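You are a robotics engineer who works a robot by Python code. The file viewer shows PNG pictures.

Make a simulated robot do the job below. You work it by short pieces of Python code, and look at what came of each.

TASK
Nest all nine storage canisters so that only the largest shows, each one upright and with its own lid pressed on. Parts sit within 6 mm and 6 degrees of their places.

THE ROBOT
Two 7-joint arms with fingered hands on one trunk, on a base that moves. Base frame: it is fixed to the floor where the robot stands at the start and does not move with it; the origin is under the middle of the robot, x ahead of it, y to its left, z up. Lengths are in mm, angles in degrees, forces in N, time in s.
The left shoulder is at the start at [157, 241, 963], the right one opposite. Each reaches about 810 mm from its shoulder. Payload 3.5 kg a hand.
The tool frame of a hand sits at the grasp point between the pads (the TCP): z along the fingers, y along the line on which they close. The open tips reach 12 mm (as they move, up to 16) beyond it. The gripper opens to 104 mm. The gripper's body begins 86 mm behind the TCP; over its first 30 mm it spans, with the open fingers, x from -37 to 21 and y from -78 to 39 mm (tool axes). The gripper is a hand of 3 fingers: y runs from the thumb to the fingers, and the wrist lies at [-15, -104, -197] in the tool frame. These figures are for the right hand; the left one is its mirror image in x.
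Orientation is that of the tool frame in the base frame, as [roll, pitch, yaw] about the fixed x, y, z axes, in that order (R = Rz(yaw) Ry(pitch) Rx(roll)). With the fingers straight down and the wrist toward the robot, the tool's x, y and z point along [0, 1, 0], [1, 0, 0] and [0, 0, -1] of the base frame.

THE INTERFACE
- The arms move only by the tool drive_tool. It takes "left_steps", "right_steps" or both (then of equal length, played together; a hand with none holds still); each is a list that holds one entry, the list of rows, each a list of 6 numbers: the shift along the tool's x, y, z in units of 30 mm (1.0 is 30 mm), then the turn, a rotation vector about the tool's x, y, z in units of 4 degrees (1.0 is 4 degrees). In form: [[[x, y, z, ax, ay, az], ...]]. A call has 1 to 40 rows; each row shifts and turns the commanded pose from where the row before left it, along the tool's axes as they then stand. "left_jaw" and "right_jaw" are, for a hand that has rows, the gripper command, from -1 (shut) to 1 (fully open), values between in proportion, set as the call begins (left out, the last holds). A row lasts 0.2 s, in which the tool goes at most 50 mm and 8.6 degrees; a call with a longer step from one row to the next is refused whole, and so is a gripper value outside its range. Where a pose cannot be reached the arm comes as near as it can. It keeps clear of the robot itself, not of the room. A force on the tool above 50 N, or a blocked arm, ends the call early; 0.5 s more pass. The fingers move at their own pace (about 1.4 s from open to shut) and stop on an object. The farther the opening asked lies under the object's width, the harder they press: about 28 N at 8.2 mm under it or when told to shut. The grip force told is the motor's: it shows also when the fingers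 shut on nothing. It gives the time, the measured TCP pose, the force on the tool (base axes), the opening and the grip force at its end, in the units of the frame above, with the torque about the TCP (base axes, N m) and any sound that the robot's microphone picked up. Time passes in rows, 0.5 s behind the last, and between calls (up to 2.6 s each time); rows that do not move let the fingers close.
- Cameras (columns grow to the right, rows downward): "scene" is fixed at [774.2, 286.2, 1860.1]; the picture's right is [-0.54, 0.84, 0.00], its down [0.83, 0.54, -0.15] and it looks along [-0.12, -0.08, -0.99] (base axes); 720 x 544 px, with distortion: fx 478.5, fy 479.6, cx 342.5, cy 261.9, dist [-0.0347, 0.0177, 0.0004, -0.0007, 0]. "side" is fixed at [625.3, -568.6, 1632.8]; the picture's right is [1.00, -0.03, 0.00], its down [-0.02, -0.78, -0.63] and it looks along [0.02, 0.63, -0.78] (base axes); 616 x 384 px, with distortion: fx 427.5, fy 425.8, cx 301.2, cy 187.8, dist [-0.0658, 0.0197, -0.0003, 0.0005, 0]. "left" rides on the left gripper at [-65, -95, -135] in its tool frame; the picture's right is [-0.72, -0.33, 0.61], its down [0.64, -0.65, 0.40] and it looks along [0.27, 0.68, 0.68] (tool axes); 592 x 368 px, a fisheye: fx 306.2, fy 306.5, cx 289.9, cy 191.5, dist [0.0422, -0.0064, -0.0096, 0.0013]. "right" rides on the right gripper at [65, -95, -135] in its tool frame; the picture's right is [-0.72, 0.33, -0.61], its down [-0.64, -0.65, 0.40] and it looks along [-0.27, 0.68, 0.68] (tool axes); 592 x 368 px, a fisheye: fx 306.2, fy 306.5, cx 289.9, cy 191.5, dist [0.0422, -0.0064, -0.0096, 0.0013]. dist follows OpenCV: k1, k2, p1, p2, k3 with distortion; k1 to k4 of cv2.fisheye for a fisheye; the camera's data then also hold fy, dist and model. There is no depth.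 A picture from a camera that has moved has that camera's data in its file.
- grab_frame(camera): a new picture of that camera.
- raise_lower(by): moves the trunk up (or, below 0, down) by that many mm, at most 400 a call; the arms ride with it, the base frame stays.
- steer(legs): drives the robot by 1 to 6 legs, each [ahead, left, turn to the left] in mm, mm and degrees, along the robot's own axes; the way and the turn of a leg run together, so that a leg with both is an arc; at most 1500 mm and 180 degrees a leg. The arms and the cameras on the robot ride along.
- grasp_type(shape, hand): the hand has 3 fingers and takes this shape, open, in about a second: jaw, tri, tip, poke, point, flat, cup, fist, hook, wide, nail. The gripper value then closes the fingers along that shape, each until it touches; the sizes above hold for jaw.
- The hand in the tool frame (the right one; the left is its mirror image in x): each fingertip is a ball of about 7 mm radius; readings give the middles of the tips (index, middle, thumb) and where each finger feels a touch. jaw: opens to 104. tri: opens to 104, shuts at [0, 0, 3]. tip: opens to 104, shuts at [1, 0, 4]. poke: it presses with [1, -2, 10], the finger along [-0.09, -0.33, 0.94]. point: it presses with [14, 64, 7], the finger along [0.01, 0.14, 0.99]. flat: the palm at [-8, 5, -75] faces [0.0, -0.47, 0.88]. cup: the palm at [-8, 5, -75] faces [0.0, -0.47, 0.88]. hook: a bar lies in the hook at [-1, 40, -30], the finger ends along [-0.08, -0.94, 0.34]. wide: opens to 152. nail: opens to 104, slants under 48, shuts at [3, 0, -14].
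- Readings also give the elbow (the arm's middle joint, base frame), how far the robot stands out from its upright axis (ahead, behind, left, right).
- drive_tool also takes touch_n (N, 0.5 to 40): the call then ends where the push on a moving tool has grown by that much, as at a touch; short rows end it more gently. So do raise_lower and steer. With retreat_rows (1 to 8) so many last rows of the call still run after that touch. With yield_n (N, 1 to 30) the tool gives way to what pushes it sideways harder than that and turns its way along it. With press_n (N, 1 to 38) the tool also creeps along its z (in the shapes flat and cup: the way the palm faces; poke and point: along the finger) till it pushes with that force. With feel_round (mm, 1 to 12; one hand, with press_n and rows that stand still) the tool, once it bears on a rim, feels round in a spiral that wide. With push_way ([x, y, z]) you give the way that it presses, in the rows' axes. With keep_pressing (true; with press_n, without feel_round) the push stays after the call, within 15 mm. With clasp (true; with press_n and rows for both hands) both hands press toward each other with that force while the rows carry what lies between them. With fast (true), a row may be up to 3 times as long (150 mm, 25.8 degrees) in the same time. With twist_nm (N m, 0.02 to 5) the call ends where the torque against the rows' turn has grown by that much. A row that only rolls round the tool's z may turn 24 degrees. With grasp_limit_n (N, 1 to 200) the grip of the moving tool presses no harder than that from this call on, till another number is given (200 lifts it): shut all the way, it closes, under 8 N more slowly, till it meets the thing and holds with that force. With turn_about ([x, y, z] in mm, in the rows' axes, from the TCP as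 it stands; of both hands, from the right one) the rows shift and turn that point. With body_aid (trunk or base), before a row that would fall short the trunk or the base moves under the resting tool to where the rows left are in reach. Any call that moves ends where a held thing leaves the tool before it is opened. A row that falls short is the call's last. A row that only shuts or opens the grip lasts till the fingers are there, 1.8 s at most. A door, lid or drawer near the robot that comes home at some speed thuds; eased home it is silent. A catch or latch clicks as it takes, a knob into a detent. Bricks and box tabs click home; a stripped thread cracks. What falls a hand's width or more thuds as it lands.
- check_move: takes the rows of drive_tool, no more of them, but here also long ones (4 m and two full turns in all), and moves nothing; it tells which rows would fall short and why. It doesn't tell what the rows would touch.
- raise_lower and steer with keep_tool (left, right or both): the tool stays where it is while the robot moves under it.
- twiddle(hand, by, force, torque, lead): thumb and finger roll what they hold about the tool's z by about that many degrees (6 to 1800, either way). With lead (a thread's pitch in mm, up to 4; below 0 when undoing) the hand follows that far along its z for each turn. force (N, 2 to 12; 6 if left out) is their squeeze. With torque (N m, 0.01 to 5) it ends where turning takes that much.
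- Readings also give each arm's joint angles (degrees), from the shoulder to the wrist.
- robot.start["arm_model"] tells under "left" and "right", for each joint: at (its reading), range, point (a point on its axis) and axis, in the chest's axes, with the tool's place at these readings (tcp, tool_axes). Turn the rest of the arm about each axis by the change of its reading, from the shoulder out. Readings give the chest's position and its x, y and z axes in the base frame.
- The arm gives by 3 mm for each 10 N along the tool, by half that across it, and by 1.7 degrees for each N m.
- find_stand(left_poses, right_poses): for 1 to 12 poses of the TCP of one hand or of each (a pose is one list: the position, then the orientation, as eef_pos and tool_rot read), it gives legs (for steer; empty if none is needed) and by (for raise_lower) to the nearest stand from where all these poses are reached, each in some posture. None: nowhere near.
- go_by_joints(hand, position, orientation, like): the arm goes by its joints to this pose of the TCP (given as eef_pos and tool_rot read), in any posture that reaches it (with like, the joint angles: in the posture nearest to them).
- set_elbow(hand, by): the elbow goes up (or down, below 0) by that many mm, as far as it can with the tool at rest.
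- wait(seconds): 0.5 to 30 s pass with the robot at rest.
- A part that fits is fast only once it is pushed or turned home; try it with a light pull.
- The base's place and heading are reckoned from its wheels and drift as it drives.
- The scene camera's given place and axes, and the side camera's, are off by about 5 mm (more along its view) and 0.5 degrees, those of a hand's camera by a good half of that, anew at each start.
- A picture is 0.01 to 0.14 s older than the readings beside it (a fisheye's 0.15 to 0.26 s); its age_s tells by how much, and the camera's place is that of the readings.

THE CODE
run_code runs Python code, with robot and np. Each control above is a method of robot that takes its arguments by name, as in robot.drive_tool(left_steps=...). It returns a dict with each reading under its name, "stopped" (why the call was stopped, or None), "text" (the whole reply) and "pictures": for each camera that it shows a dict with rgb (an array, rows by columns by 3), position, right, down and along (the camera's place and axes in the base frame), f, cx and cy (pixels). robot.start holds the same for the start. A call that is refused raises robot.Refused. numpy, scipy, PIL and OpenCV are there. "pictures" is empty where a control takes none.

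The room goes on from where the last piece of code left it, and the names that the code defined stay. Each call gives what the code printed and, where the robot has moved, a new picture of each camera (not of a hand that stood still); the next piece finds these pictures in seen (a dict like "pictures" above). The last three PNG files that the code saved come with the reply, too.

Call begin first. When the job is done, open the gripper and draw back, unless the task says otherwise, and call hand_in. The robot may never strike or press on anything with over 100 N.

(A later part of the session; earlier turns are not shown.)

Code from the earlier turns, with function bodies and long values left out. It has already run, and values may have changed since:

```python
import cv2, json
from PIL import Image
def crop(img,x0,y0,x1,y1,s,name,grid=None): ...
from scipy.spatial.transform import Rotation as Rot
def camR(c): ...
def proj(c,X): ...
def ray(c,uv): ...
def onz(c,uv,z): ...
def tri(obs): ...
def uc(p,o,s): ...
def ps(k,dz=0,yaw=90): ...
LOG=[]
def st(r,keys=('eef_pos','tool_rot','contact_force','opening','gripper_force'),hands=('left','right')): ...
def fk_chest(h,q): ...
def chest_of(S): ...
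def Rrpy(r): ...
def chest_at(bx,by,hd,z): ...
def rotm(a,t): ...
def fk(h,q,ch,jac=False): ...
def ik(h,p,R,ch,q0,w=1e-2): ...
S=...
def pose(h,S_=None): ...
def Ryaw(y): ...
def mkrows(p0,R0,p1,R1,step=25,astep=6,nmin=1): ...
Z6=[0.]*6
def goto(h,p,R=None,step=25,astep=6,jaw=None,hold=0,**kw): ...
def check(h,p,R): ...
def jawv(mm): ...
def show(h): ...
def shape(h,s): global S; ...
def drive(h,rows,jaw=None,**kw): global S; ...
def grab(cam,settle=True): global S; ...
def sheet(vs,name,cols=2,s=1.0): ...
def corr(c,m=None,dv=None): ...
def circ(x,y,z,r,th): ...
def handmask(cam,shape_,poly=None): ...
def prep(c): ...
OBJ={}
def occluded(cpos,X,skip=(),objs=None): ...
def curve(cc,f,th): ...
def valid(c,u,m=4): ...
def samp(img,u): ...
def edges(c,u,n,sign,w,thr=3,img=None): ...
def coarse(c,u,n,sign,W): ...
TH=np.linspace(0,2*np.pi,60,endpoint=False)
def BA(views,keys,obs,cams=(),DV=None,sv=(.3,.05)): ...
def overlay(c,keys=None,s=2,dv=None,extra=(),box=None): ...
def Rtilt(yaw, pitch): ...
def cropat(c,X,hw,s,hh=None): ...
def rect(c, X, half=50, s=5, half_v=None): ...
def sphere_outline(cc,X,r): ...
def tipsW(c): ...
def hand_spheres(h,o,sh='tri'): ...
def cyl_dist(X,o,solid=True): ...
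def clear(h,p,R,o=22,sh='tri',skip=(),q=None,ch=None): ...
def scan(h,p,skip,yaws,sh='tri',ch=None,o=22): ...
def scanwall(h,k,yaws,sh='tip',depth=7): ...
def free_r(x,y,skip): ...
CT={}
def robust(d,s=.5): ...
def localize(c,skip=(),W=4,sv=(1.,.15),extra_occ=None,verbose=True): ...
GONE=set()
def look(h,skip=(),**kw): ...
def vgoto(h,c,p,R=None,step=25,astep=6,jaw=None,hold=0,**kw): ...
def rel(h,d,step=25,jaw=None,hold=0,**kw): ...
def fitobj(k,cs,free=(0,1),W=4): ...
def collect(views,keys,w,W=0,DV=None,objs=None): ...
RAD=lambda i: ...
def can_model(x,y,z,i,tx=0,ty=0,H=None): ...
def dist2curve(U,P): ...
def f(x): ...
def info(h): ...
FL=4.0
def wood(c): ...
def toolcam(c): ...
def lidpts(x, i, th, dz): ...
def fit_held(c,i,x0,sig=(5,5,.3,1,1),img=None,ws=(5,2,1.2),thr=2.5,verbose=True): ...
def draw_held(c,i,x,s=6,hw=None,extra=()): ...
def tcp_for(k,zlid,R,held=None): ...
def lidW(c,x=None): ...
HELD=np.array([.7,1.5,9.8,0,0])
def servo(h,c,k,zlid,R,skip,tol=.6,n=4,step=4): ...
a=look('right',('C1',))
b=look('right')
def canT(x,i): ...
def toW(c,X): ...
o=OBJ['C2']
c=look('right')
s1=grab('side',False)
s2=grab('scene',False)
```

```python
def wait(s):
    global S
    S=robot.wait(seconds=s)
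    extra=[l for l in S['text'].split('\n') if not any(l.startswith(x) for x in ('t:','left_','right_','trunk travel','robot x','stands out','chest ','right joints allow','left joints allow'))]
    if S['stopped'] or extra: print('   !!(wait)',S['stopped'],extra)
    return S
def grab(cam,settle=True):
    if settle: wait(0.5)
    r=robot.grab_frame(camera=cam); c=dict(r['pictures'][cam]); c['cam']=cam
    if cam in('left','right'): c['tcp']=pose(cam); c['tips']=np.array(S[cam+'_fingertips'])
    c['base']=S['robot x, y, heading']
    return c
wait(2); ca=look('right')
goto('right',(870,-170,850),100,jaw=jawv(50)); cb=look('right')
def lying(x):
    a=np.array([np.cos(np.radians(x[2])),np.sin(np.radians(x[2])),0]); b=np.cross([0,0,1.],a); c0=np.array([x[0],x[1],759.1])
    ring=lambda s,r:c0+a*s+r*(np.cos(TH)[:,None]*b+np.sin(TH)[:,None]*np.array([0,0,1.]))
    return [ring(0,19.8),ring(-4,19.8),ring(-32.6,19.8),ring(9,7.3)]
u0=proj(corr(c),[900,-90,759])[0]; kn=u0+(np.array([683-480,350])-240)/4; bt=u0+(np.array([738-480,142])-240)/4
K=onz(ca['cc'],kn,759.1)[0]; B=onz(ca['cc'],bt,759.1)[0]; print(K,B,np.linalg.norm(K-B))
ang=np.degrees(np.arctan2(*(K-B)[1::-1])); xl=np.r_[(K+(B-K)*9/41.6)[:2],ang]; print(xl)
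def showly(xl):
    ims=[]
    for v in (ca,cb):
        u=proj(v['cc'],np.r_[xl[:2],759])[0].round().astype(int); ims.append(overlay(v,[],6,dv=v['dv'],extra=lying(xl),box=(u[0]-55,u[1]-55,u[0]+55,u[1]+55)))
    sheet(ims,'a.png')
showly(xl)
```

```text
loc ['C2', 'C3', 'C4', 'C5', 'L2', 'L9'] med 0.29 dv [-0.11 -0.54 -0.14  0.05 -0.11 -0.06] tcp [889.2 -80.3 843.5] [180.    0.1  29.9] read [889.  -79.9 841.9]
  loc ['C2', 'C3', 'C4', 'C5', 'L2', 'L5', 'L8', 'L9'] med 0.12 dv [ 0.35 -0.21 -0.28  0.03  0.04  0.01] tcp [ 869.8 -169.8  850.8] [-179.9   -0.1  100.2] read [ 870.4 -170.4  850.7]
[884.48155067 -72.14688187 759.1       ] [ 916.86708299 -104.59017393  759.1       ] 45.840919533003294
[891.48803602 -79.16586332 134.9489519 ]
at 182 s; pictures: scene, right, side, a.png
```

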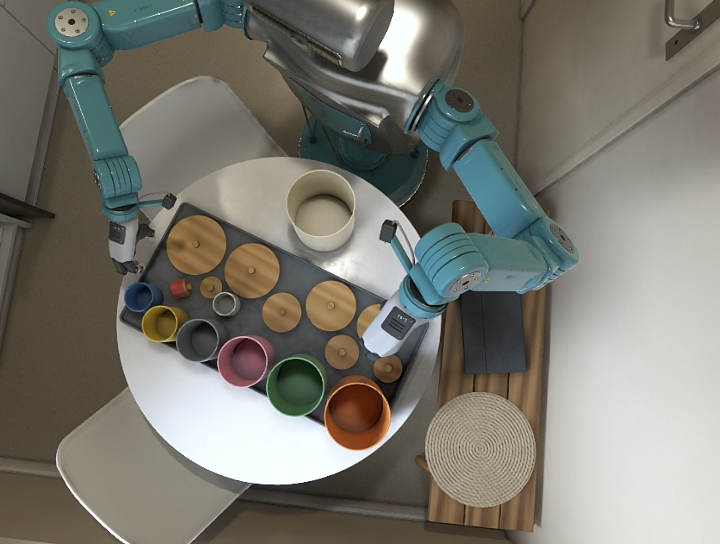

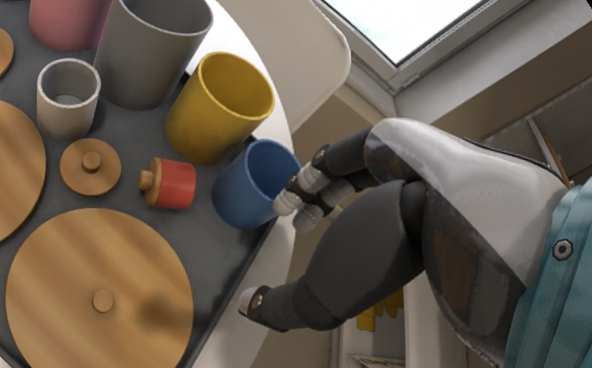

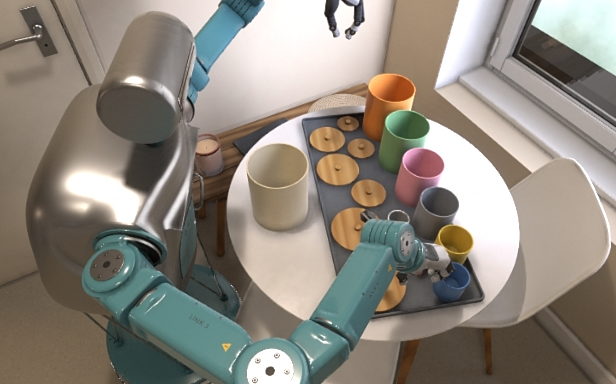

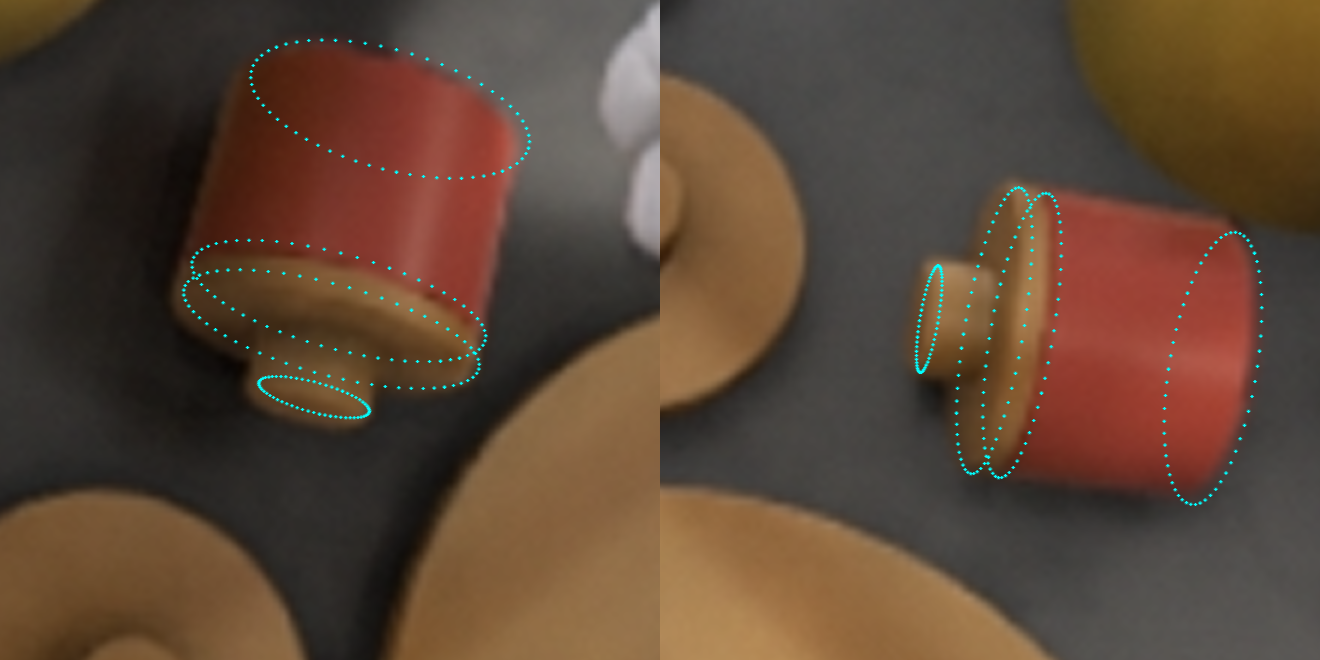

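```python
def Rroll(yaw,th,pitch=0): return Ryaw(yaw)@Rot.from_euler('y',th,degrees=True).as_matrix()@Rot.from_euler('x',-pitch,degrees=True).as_matrix()
OBJ_C1_lying=np.array([903,-88.2,759.1]); 
def clear2(h,p,R,o,sh,skip=()):
    ch=chest_of(S); q,e=ik(h,p,R,ch,np.array(S[h+'_joint angles']))
    L=hand_spheres(h,o,sh); X=p+L[:,:3]@R.T
    return round(e,1),q.round(0),clear(h,p,R,o,sh,tuple(GONE)+tuple(skip),q,ch),'lowest',np.sort(X[:,2]-L[:,3])[[0,4,8]].round(0),'cam z',(p+R@CT[h][0]).round(0)
for th in (-35,-45,-55):
    R=Rroll(137,th); p=OBJ_C1_lying-3.5*R[:,2]; print(th,clear2('right',p,R,50,'tri'))
for yaw in (60,75,90):
  for th in (35,45,55):
    R=Rroll(yaw,th); p=np.array([891,-160,756.])-3.5*R[:,2]; print(yaw,th,clear2('right',p,R,50,'tri'))
```

```text
-35 (np.float64(0.0), array([ 112.,   21., -111.,   91.,   40.,  -55.,   36.]), (4.6, 'C4'), 'lowest', array([747., 756., 760.]), 'cam z', array([746., -66., 837.]))
-45 (np.float64(0.0), array([ 110.,   19., -112.,   93.,   29.,  -63.,   40.]), (6.8, 'C4'), 'lowest', array([745., 753., 758.]), 'cam z', array([737., -58., 813.]))
-55 (np.float64(0.0), array([ 108.,   15., -115.,   94.,   20.,  -70.,   42.]), (3.0, 'C2'), 'lowest', array([744., 750., 758.]), 'cam z', array([732., -53., 788.]))
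60 35 (np.float64(0.0), array([ 89.,  45., -85., 103.,  31., -58., 116.]), (10.6, 'C3'), 'lowest', array([743., 754., 758.]), 'cam z', array([ 798., -139.,  905.]))
60 45 (np.float64(0.0), array([ 79.,  48., -76., 105.,  23., -50., 120.]), (11.5, 'C3'), 'lowest', array([742., 751., 757.]), 'cam z', array([ 785., -161.,  898.]))
60 55 (np.float64(0.0), array([ 65.,  48., -63., 104.,  15., -41., 122.]), (12.5, 'C3'), 'lowest', array([741., 748., 755.]), 'cam z', array([ 773., -182.,  886.]))
75 35 (np.float64(0.0), array([ 91.,  48., -86.,  98.,  45., -42.,  94.]), (2.2, 'C3'), 'lowest', array([743., 754., 758.]), 'cam z', array([ 795., -164.,  905.]))
75 45 (np.float64(0.0), array([ 83.,  50., -79.,  97.,  43., -32.,  95.]), (4.7, 'C3'), 'lowest', array([742., 751., 757.]), 'cam z', array([ 789., -189.,  898.]))
75 55 (np.float64(0.0), array([ 72.,  51., -69.,  95.,  45., -23.,  92.]), (6.4, 'C3'), 'lowest', array([741., 748., 755.]), 'cam z', array([ 783., -212.,  886.]))
90 35 (np.float64(0.0), array([ 97.,  48., -92.,  89.,  74., -30.,  60.]), (-5.2, 'C3'), 'lowest', array([743., 754., 758.]), 'cam z', array([ 800., -189.,  905.]))
90 45 (np.float64(0.0), array([ 90.,  49., -87.,  86.,  90., -23.,  46.]), (-3.6, 'C3'), 'lowest', array([742., 751., 757.]), 'cam z', array([ 800., -214.,  898.]))
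90 55 (np.float64(0.0), array([ 76.,  48., -70.,  82., 106., -24.,  27.]), (-1.8, 'C3'), 'lowest', array([741., 748., 755.]), 'cam z', array([ 800., -238.,  886.]))
at 182 s; pictures: none, as the robot has not moved
```

```python
for yaw in (15,30,45):
    R=Rroll(yaw,45); p=np.array([892,-84,757.])-3.5*R[:,2]; print(yaw,clear2('right',p,R,50,'tri'))
Rg=Rroll(137,-45); pg=OBJ_C1_lying+np.array([-.73,.68,0])*1.5-3.5*Rg[:,2]
print(check('right',pg+[-15,0,90],Rg))
drive('right',[Z6],jaw=jawv(48))
goto('right',pg+[-15,0,90],Rg); c=look('right'); print(S['right_joint angles'])
vgoto('right',c,pg+[-8,0,40],Rg,step=10,touch_n=3); c=look('right'); show('right'); info('right')
xl=np.array([891.3,-77.3,137])
Image.fromarray(overlay(c,None,2.5,dv=c['dv'],extra=lying(xl))).save('a.png')
```

```text
15 (np.float64(0.0), array([  84.,   13.,  -83.,   89.,   11., -105.,  158.]), (24.8, 'C3'), 'lowest', array([743., 752., 758.]), 'cam z', array([816., -10., 899.]))
30 (np.float64(0.0), array([ 82.,  22., -81.,  98.,  10., -92., 148.]), (16.4, 'C3'), 'lowest', array([743., 752., 758.]), 'cam z', array([800., -32., 899.]))
45 (np.float64(0.0), array([ 83.,  30., -83., 103.,  13., -76., 140.]), (10.4, 'C3'), 'lowest', array([743., 752., 758.]), 'cam z', array([789., -58., 899.]))
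every row is in reach
right fingertips at the last pose, as now bent (base frame): [[904.0, -59.0, 843.0], [913.0, -68.0, 856.0], [864.0, -110.0, 850.0]]
  loc ['C2', 'C3', 'C4', 'C5', 'C6', 'L2', 'L8', 'L9'] med 0.16 dv [ 0.01  1.33  1.08 -0.01 -0.06  0.17] tcp [885.4 -85.9 852.9] [-180.   45.  137.] read [884.9 -84.5 853.4]
[122.3, 20.6, -110.2, 100.9, 41.3, -66.6, 36.4]
  loc ['C2', 'C3', 'C5', 'L2', 'L8', 'L9'] med 0.22 dv [ 0.8   0.67  1.13 -0.02  0.    0.03] tcp [892.3 -86.2 801.9] [-179.9   44.9  137. ] read [891.8 -84.3 802.7]
right t 188.5 [891.8, -84.3, 802.7] [-180.0, 44.8, 136.8] F [0.4, -0.4, -0.6] T [-0.03, 0.01, -0.03] open 47.8 grip 0.0
   tips [[9.1, 31.4, 3.8], [-8.9, 31.0, 3.9], [-0.3, -31.7, 3.1]] touch None meanF [-0.17, 0.16, 0.06]
at 189 s; pictures: scene, right, side, a.png
```

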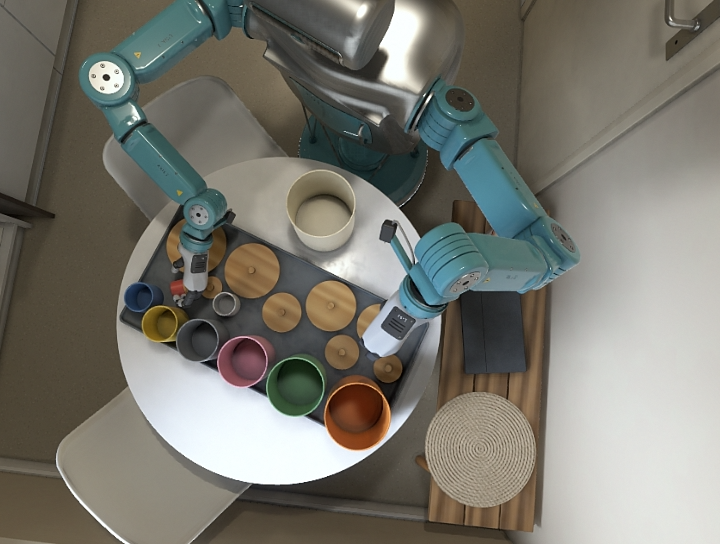

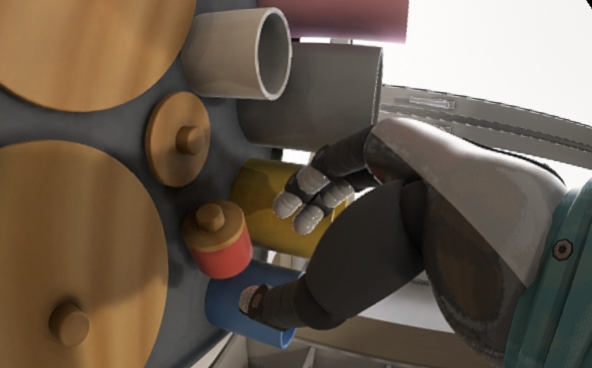

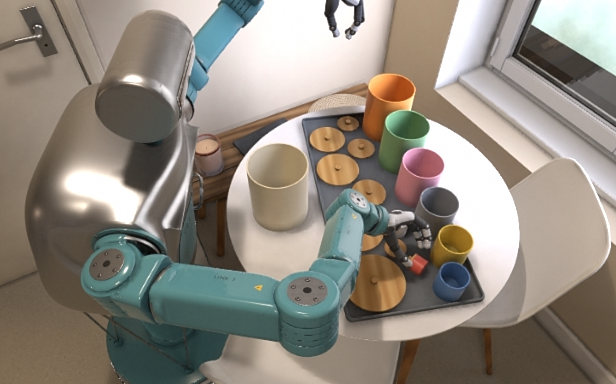

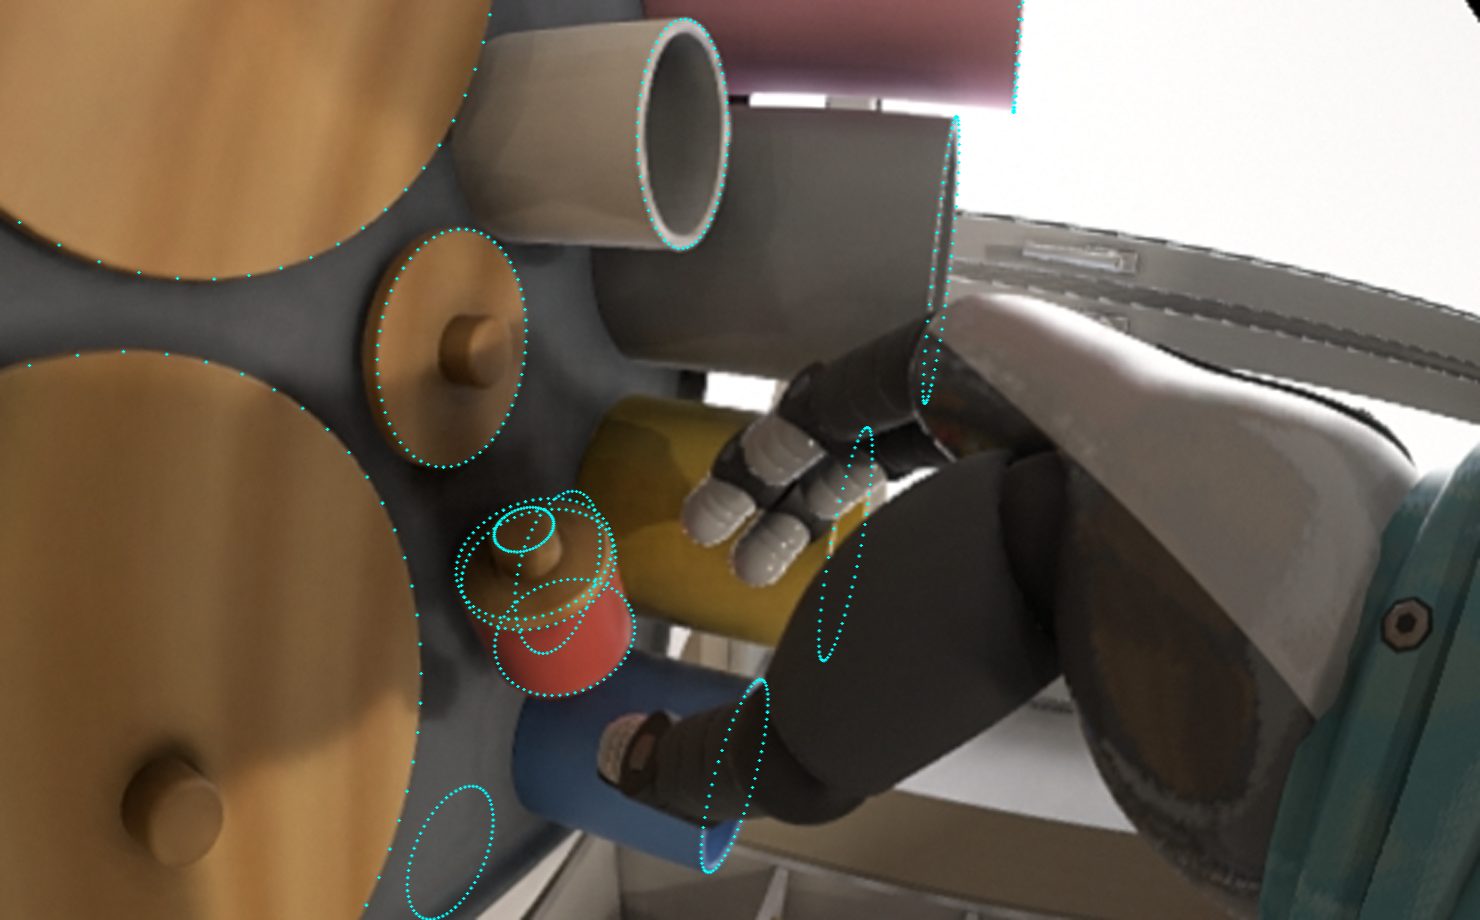

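```python
vgoto('right',c,pg+[0,0,15],Rg,step=6,touch_n=3); c=look('right')
vgoto('right',c,pg,Rg,step=3,touch_n=2); stp=S['stopped']; c=look('right'); show('right')
if not stp:
    drive('right',[Z6]*3,jaw=-1,grasp_limit_n=7); show('right'); info('right'); c1=look('right')
    rel('right',(0,0,4),step=2); c2=look('right'); info('right')
    wait(6); c3=look('right'); show('right'); info('right')
    sheet([cropat(x,x['vis'][0],70,4) for x in (c,c1,c2,c3)],'a.png',2)
```

```text
loc ['C2', 'C3', 'L2', 'L8', 'L9'] med 0.27 dv [-0.96  0.41  0.74 -0.07 -0.02  0.12] tcp [901.  -85.5 775.8] [180.   44.9 137. ] read [899.6 -83.2 776.9]
  loc ['C2', 'C3', 'L2', 'L8', 'L9'] med 0.29 dv [ 0.65  1.54  1.54 -0.08 -0.06 -0.03] tcp [899.4 -85.7 761.5] [-179.9   44.9  137. ] read [897.7 -83.3 762.7]
right t 192.5 [897.7, -83.3, 762.7] [-180.0, 44.8, 136.8] F [0.4, -0.6, 0.4] T [0.0, -0.04, 0.05] open 47.8 grip 0.2
right t 193.9 [897.7, -83.4, 762.8] [-180.0, 44.8, 136.8] F [0.2, -0.5, 0.4] T [0.01, 0.03, 0.0] open 34.5 grip 7.5
   tips [[9.1, 24.7, 3.8], [-8.3, 23.0, 3.8], [0.0, -24.8, 2.6]] touch [[9.0, 19.6, 3.3], [-7.4, 18.3, 5.3], [0.8, -19.6, 2.5]] meanF [0.07, -0.05, 0.06]
  loc ['C2', 'C3', 'L2', 'L8', 'L9'] med 0.29 dv [ 0.68  1.48  1.5  -0.09 -0.07 -0.03] tcp [899.4 -85.7 761.7] [-179.9   44.9  137. ] read [897.7 -83.4 762.8]
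  loc ['C2', 'C3', 'L2', 'L8', 'L9'] med 0.23 dv [ 0.36  2.14  1.33 -0.1  -0.05  0.05] tcp [899.5 -85.6 764.6] [180.   44.9 137. ] read [898.2 -83.2 764.7]
   tips [[9.1, 24.7, 3.8], [-8.3, 23.0, 3.8], [0.0, -24.8, 2.6]] touch [[8.1, 20.4, 2.9], [-7.6, 18.1, 6.0], [1.9, -18.8, 3.1]] meanF [0.2, 0.03, -0.18]
  loc ['C2', 'C3', 'L2', 'L8', 'L9'] med 0.26 dv [ 0.38  2.16  1.3  -0.09 -0.05  0.04] tcp [899.5 -85.6 764.5] [180.   44.9 136.9] read [898.1 -83.2 764.6]
right t 202.1 [898.1, -83.2, 764.6] [-180.0, 44.8, 136.8] F [0.5, 0.9, -0.4] T [0.01, -0.01, 0.0] open 34.3 grip 6.8
   tips [[9.4, 23.9, 4.1], [-7.9, 22.7, 3.2], [0.0, -24.8, 2.6]] touch [[8.0, 19.6, 2.3], [-6.4, 17.4, 4.7], [0.1, -19.6, 4.4]] meanF [-0.25, -0.15, 0.13]
at 202 s; pictures: scene, right, side, a.png
```

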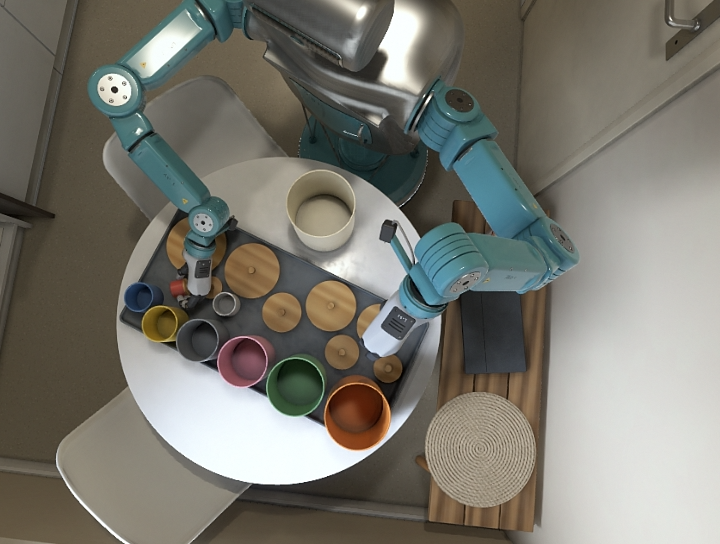

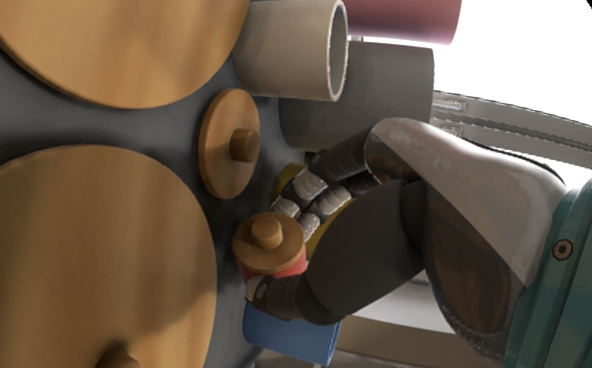

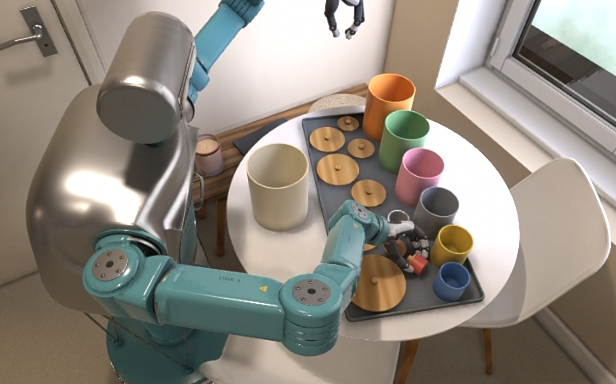

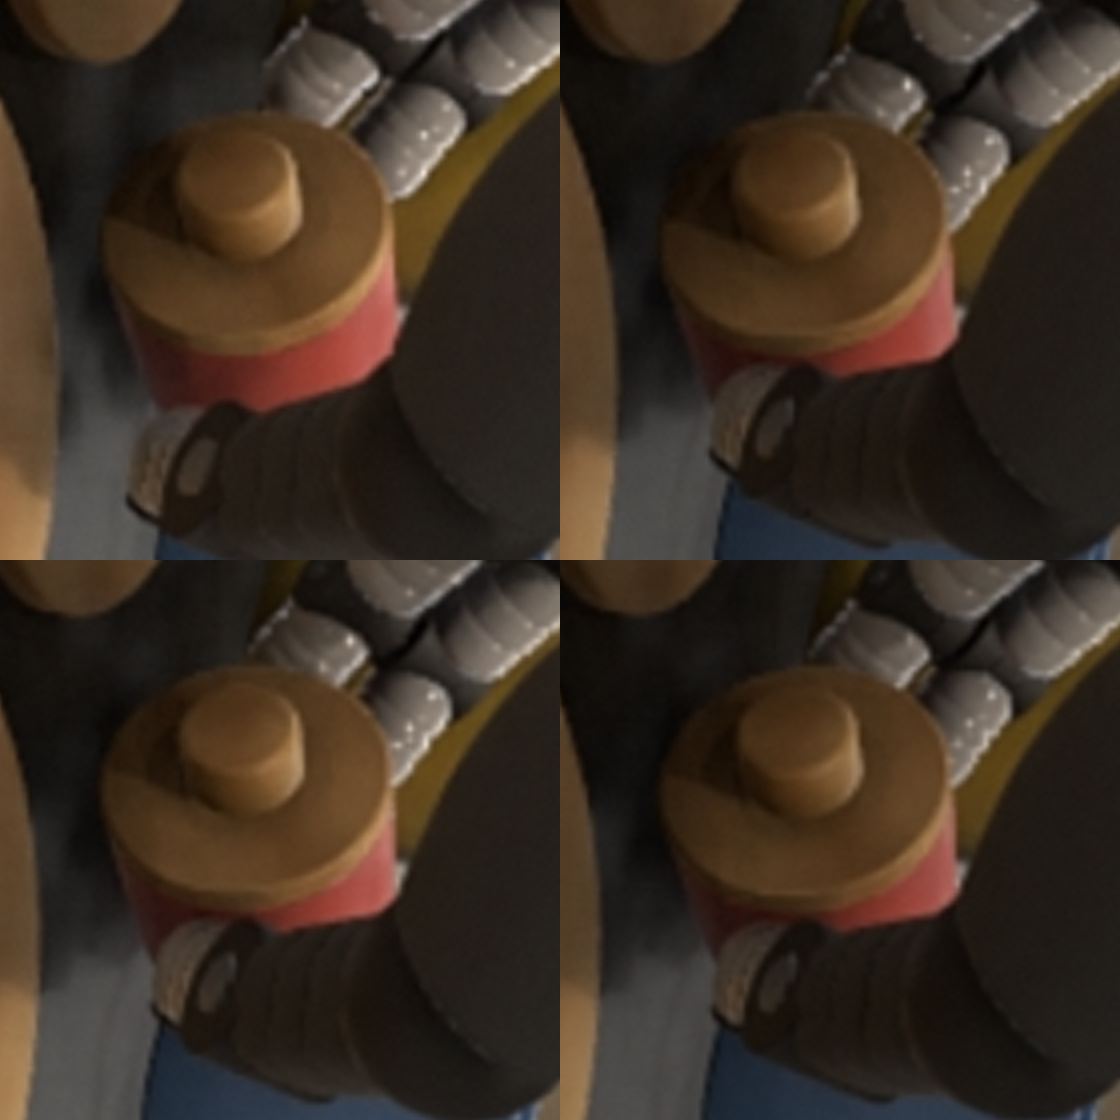

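```python
def pathcheck(h,wps,o,sh,n=5,skip=()):
    p0,R0=pose(h); ch=chest_of(S); q=np.array(S[h+'_joint angles']); rows=[]; worst=[]
    for p1,R1 in wps:
        R1=Ryaw(R1) if np.isscalar(R1) else R1; p1=np.array(p1,float); rv=Rot.from_matrix(R0.T@R1).as_rotvec(); seg=[]
        for t in np.linspace(0,1,n+1)[1:]:
            p=p0+(p1-p0)*t; R=R0@Rot.from_rotvec(rv*t).as_matrix(); q,e=ik(h,p,R,ch,q); seg.append(clear(h,p,R,o,sh,tuple(GONE)+tuple(skip),q,ch)+(round(e),))
        worst.append((min(seg),max(s[2] for s in seg))); rows+=mkrows(p0,R0,p1,R1,120,25); p0,R0=p1,R1
    t=robot.check_move(**{h+'_steps':[rows]})['text'].split('\n'); print(worst,t[:-1]); return min(w[0][0] for w in worst), t[0].startswith('every row')
wps=[((885,-90,797),Rroll(137,-45)),((872,-90,797),Rroll(90,0)),((884,-84,790),Rroll(28,45))]
m,ok=pathcheck('right',wps,36,'tri')
if m>5 and ok:
    for p,R in wps: goto('right',p,R,step=10,astep=4); show('right')
    c=look('right')
    def upright(c,tipc):
        x=c['vis'][0]+c['vis'][1]@tipc; return x
    x=upright(c,np.array([0,0,3.5])); print(x)
    Image.fromarray(overlay(c,[],5,dv=c['dv'],extra=[circ(x[0],x[1],x[2]+dz,19.8,TH) for dz in (14.5,10.5,-18.1)],box=(190,170,360,330))).save('a.png')
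```

```text
[((17.0, 'C4', 0), 0), ((24.4, 'C4', 0), 0), ((26.9, 'C3', 0), 0)] ['every row is in reach']
right t 203.3 [884.7, -90.5, 798.3] [-180.0, 45.2, 137.3] F [-0.6, 0.3, 0.7] T [0.0, 0.02, 0.0] open 34.3 grip 7.3
right t 207.1 [874.1, -91.1, 797.2] [180.0, 0.1, 89.8] F [0.4, 0.2, -0.2] T [-0.03, 0.03, -0.01] open 33.9 grip 7.0
right t 211.5 [881.7, -82.2, 789.9] [179.8, -45.2, 28.5] F [0.6, 0.0, -0.7] T [-0.01, 0.01, 0.0] open 33.2 grip 7.1
  loc ['C2', 'C3', 'C4', 'C5', 'L2'] med 0.21 dv [-1.13 -0.52 -1.12 -0.09  0.04 -0.11] tcp [884.7 -81.6 790.9] [179.8 -45.3  28.6] read [881.7 -82.4 790. ]
[886.89318317 -80.47276823 788.43694367]
at 212 s; pictures: scene, right, side, a.png
```

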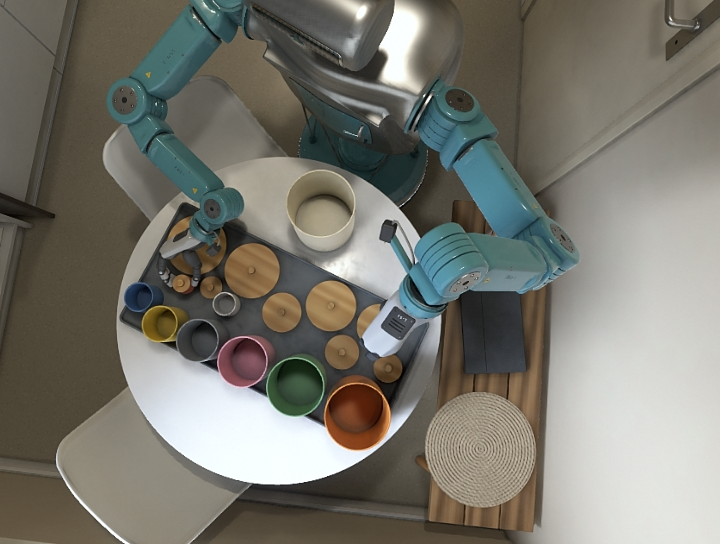

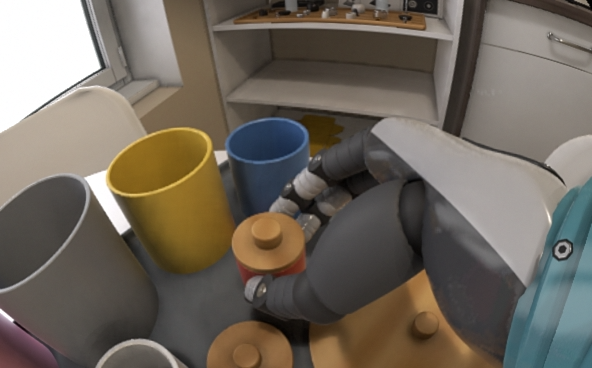

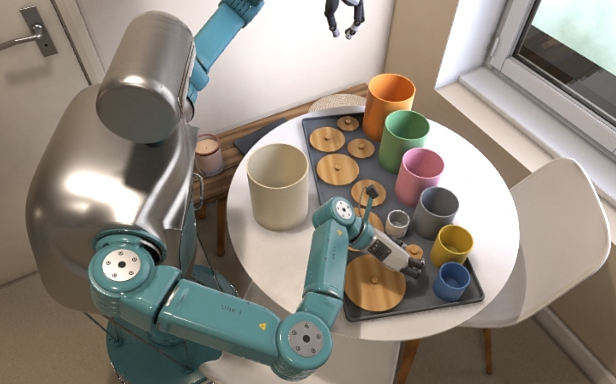

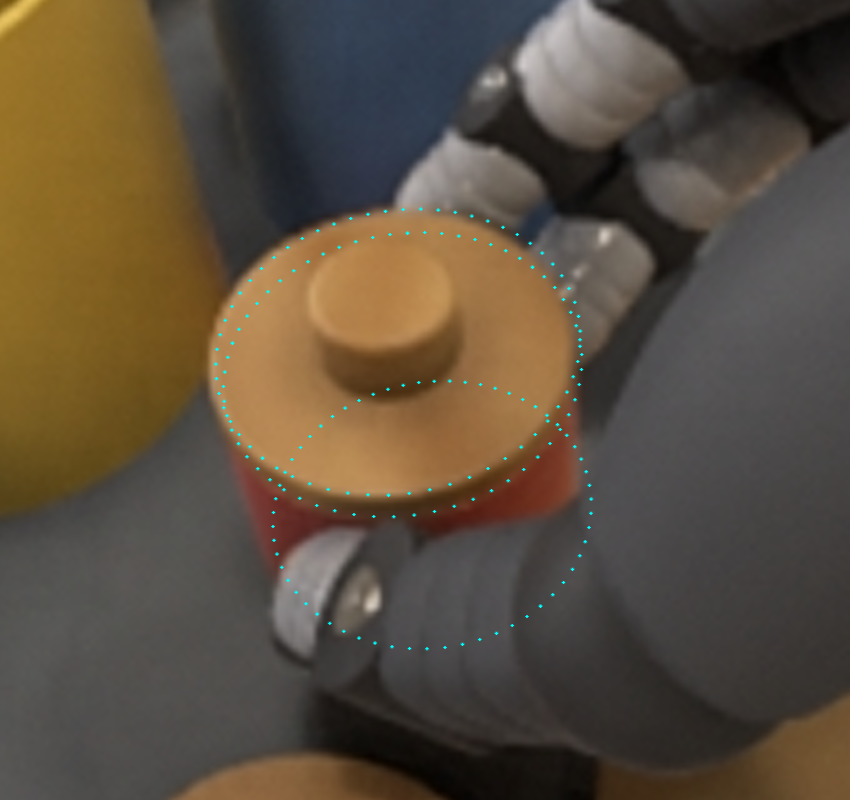

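```python
rel('right',(6,-5,-22),step=5,touch_n=2); show('right')
if not S['stopped']: rel('right',(0,0,-12),step=1,touch_n=1.5); show('right')
c=look('right'); print(upright(c,np.array([0,0,3.5])))
drive('right',[Z6]*3,jaw=jawv(50))
R=pose('right')[1]; rel('right',-R[:,2]*20+[0,0,25],step=8); rel('right',(0,0,45))
OBJ['K1']=np.r_[upright(c,np.array([0,0,3.5]))[:2],772.1,19.8]
c=look('right',('K1',)); del OBJ['K1']
```

```text
right t 213.3 [888.4, -87.2, 768.2] [180.0, -45.2, 28.4] F [0.6, 0.1, 0.2] T [0.01, -0.01, 0.01] open 33.9 grip 6.6
   !! stopped in row 11 (right hand): the force on the tool changed by as much as was asked; the commanded pose now lies on the row's line, as far along as the tool got ["stopped in row 11 (right hand): the force on the tool changed by as much as was asked; the commanded pose now lies on the row's line, as far along as the tool got"]
right t 215.9 [888.6, -88.9, 759.6] [179.8, -45.2, 28.5] F [-0.6, -0.4, 0.7] T [-0.02, 0.01, 0.02] open 33.9 grip 7.0
  loc ['C2', 'C3', 'C4', 'C5', 'L2'] med 0.22 dv [-1.33 -1.19  0.21 -0.26 -0.04 -0.03] tcp [889.8 -86.6 760.8] [179.5 -45.2  28.6] read [888.6 -88.9 759.5]
[891.96237726 -85.4328767  758.37734811]
  loc ['C3', 'C4', 'C5', 'L2'] med 0.24 dv [-0.98 -1.33 -0.14  0.   -0.09 -0.03] tcp [878.5 -94.2 845.4] [179.7 -45.2  28.6] read [875.8 -94.8 845.4]
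at 221 s; pictures: scene, right, side
```

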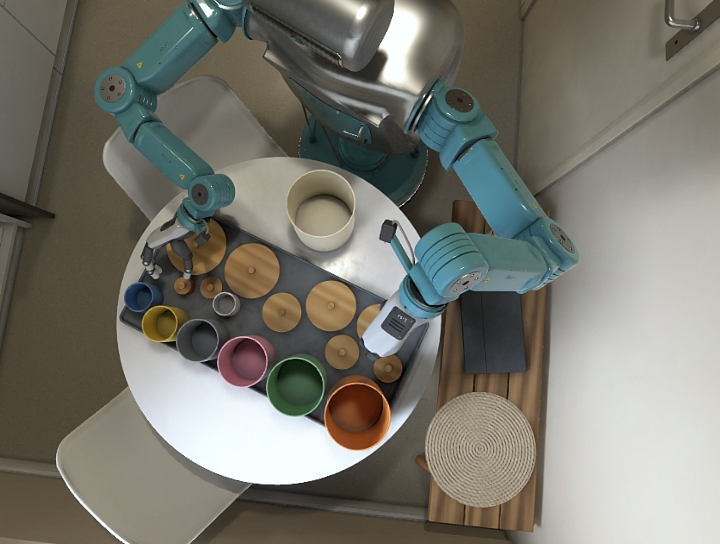

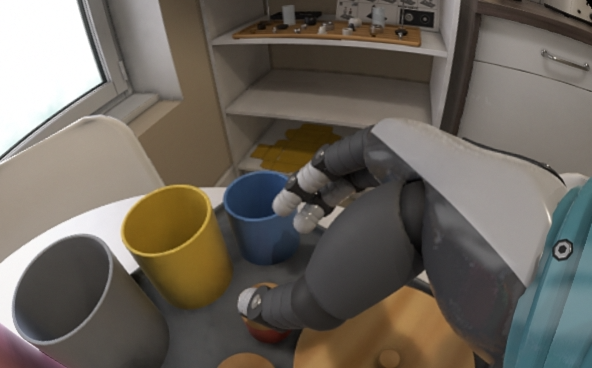

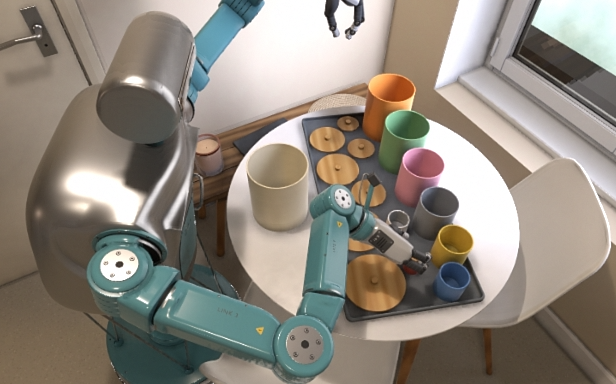

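```python
OBJ['L1']=np.array([892,-85.4,772.1,19.8]); GONE.discard('L1')
goto('right',(870,-130,860),50); shape('right','tip'); drive('right',[Z6],jaw=jawv(22))
c=look('right',('L1',)); a=c
def fit_lid(k,cs,free=(0,1),W=5): OBJ[k]=fitobj(k,cs,free,W); return OBJ[k]
fit_lid('L1',[c])
yaw=30; o=OBJ['L1']; pg=o[:3]+[0,0,9.8]
vgoto('right',c,pg+[0,0,25],yaw,step=12); c=look('right',('L1',))
vgoto('right',c,pg+[0,0,11],yaw,step=6); c=look('right',('L1',)); info('right')
sheet([overlay(a,['L1'],5,dv=a['dv'],box=(150,170,290,310)),overlay(c,['L1'],5,dv=c['dv'],box=(200,170,340,310))],'a.png')
```

```text
loc ['C2', 'C3', 'C4', 'C5', 'L2', 'L9'] med 0.22 dv [ 0.4  -0.02 -0.82 -0.03 -0.17  0.06] tcp [ 870.7 -129.3  859.4] [-180.     0.2   49.7] read [ 870.7 -129.2  859.6]
  fit L1 [893.66 -84.56 772.1   19.8 ] was [892.  -85.4 772.1] n 58 med 0.33
  loc ['C2', 'C3', 'C4', 'C5', 'L2', 'L9'] med 0.3 dv [-0.33 -0.45 -0.04 -0.01 -0.13 -0.05] tcp [893.7 -84.2 807.8] [-179.8    0.4   30.1] read [894.1 -84.1 807.1]
  loc ['C2', 'C3', 'C4', 'C5', 'L2', 'L9'] med 0.27 dv [-0.35 -0.33 -0.78  0.01 -0.17  0.11] tcp [893.8 -84.3 792. ] [179.7  -0.2  30.1] read [893.5 -83.9 792. ]
   tips [[1.0, 17.6, 3.2], [-9.1, -4.3, -47.7], [0.2, -19.1, 2.7]] touch None meanF [-0.32, 0.06, -0.22]
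at 231 s; pictures: scene, right, side, a.png
```

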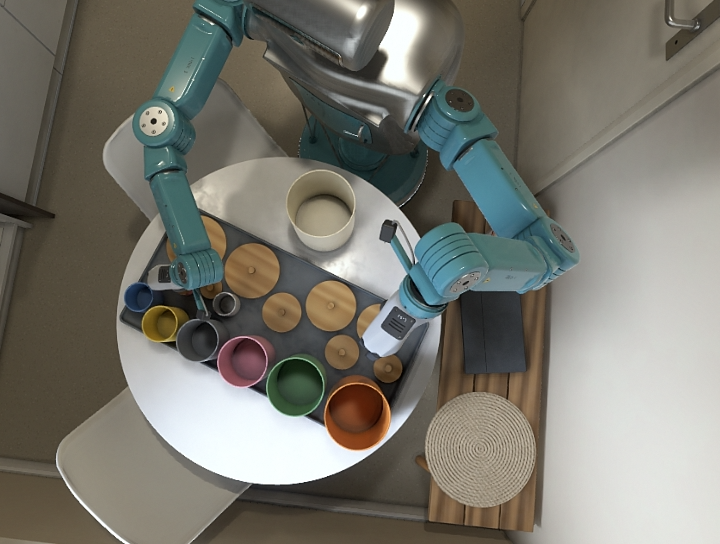

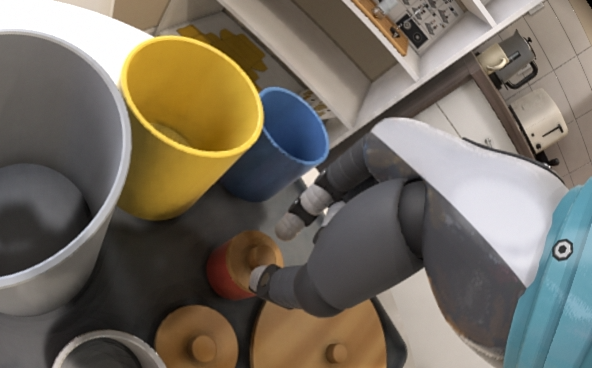

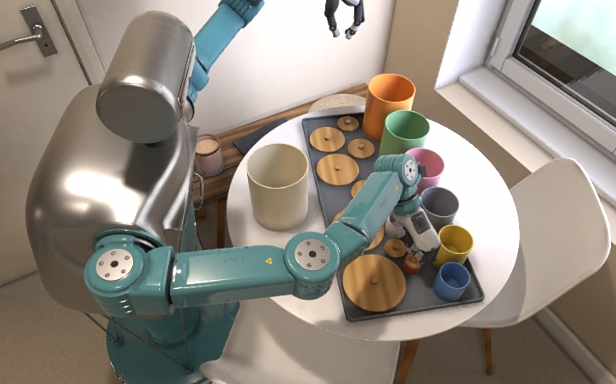

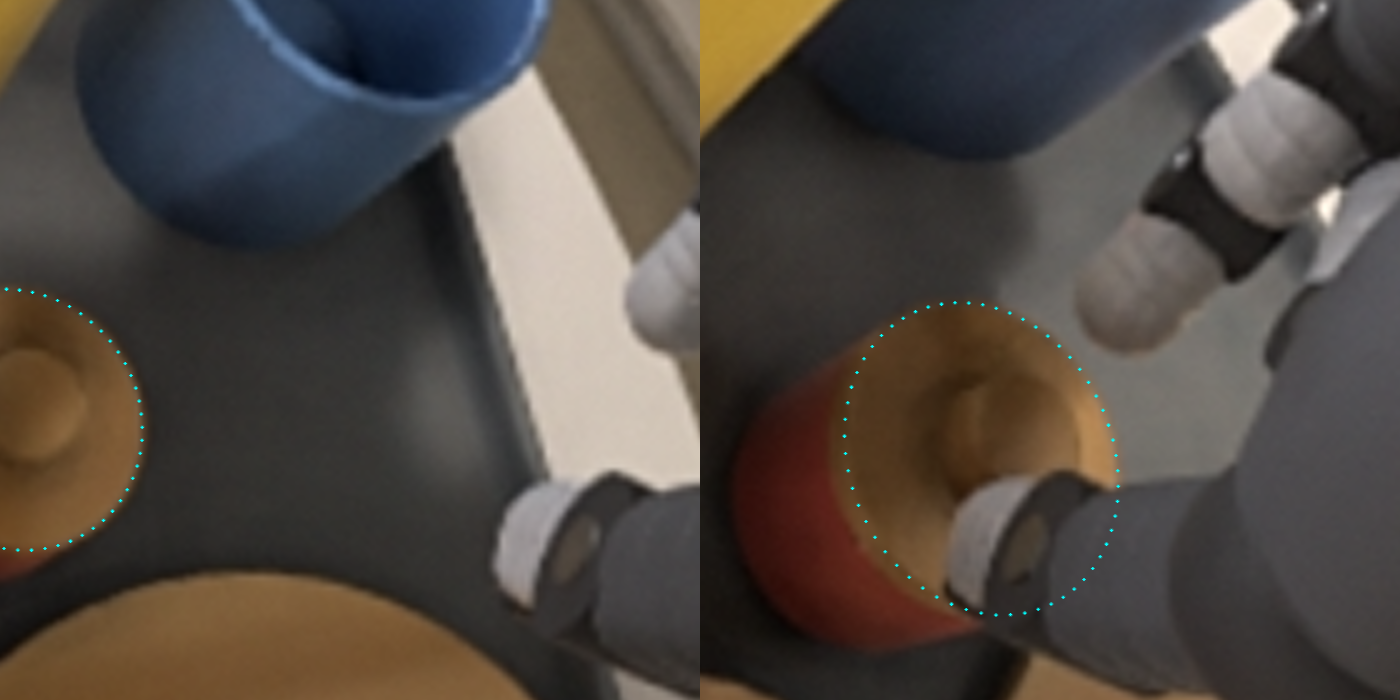

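```python
def quiet_stop(S): return S['stopped']
def drive(h,rows,jaw=None,**kw):
    global S
    a={h+'_steps':[rows]}
    if jaw is not None: a[h+'_jaw']=float(jaw)
    S=robot.drive_tool(**a,**kw); LOG.append({k:v for k,v in S.items() if k!='pictures'})
    extra=[l for l in S['text'].split('\n') if not any(l.startswith(x) for x in ('t:','left_','right_','trunk travel','robot x','stands out','chest ','right joints allow','left joints allow','stopped in row'))]
    if S['stopped'] or extra: print('   !!',(S['stopped'] or '').replace("; the commanded pose now lies on the row's line, as far along as the tool got",''),extra)
    return S
def gi(h): print('   t',S['t'],'z',S[h+'_eef_pos'][2],'open',S[h+'_opening'],'grip',S[h+'_gripper_force'],'tips',S[h+'_fingertips'],'touch',S.get(h+'_touch'),'F',S.get(h+'_mean force') or S[h+'_contact_force'])
def tcrop(c,hw=50,s=4,at=(0,0,8)):
    u=proj(toolcam(c),at)[0]; M=np.array([[s,0,hw*s-u[0]*s],[0,s,hw*s-u[1]*s]]); im=cv2.warpAffine(c['rgb'],M,(int(2*hw*s),int(2*hw*s)),flags=cv2.INTER_CUBIC)
    im=(255*(im/255.)**.75).astype(np.uint8)
    for g in range(0,im.shape[0],40): im[g,::4]=255; im[::4,g]=255
    return im
pg=o[:3]+[0,0,9.8]-Ryaw(yaw)@[.6,-.5,0]
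vgoto('right',c,pg+[0,0,3],yaw,step=4,touch_n=2,jaw=jawv(19.5)); c=look('right',('L1',))
vgoto('right',c,pg+[0,0,-2],yaw,step=.7,touch_n=1.5); c=look('right',('L1',)); gi('right')
fr=[c]
drive('right',[Z6]*10,jaw=-1,grasp_limit_n=8,press_n=3); gi('right'); fr.append(look('right',('L1',)))
rel('right',(0,0,5),step=1); gi('right'); fr.append(look('right',('L1',)))
for i in range(3): wait(5); gi('right'); fr.append(grab('right',False))
sheet([tcrop(x,55,4.5) for x in fr],'a.png',3)
```

```text
loc ['C2', 'C3', 'C4', 'C5', 'L2', 'L9'] med 0.3 dv [-0.51 -1.28 -1.3  -0.07 -0.15  0.12] tcp [893.8 -85.5 784.4] [-179.8   -0.2   30. ] read [894.  -86.2 785.1]
   !! stopped in row 6 (right hand): the force on the tool changed by as much as was asked []
  loc ['C2', 'C3', 'C4', 'C5', 'L2', 'L9'] med 0.3 dv [-0.03 -0.99  1.38 -0.03 -0.15  0.02] tcp [893.5 -84.6 782.8] [-179.8   -0.2   30.1] read [892.9 -85.2 782.7]
   t 234.4 z 782.7 open 20.6 grip 0.0 tips [[-0.4, 17.2, 3.5], [-9.1, -4.3, -47.6], [0.2, -17.7, 2.8]] touch [[2.8, 19.5, 12.5], None, None] F [-0.14, 0.23, 0.12]
   t 237.7 z 782.3 open 11.4 grip 8.2 tips [[1.1, 11.0, 3.3], [-8.6, -2.7, -57.8], [0.5, -13.9, 3.3]] touch [[0.9, 7.3, 4.9], None, [-0.2, -9.1, 4.6]] F [0.06, -0.02, 2.95]
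  loc ['C2', 'C3', 'C4', 'C5', 'L2', 'L9'] med 0.3 dv [-1.5   0.03 -0.1  -0.01 -0.11  0.02] tcp [893.7 -84.9 782.4] [-179.8    0.2   30.1] read [893.1 -85.4 782.4]
   t 239.4 z 785.3 open 11.0 grip 7.8 tips [[1.1, 11.0, 3.3], [-8.7, -1.8, -59.6], [1.4, -13.6, 2.6]] touch [[0.2, 7.1, 3.8], None, [1.7, -7.8, 4.7]] F [0.0, 0.6, 0.8]
  loc ['C2', 'C3', 'C4', 'C5', 'L2', 'L9'] med 0.27 dv [-0.08 -0.71 -0.21 -0.14 -0.18  0.02] tcp [893.5 -85.1 785.8] [-179.8    0.3   30.1] read [892.5 -84.8 785.2]
   t 244.9 z 785.1 open 11.0 grip 7.7 tips [[1.1, 11.0, 3.3], [-8.7, -1.8, -59.6], [1.4, -13.6, 2.6]] touch [[1.6, 6.5, 5.5], None, [0.4, -8.3, 5.2]] F [0.0, -0.04, -0.2]
   t 249.9 z 785.1 open 13.0 grip 8.0 tips [[0.1, 11.6, 4.6], [-8.7, -1.8, -59.6], [-0.3, -13.0, 1.8]] touch [[0.7, 7.8, 3.8], None, [0.2, -7.1, 4.3]] F [-0.02, 0.02, -0.21]
   t 254.9 z 785.1 open 13.0 grip 8.0 tips [[0.1, 11.6, 4.6], [-8.7, -1.8, -59.6], [0.6, -12.7, 2.0]] touch [[0.6, 8.5, 3.5], None, [1.4, -8.2, 4.0]] F [-0.01, -0.02, -0.27]
at 255 s; pictures: scene, right, side, a.png
```

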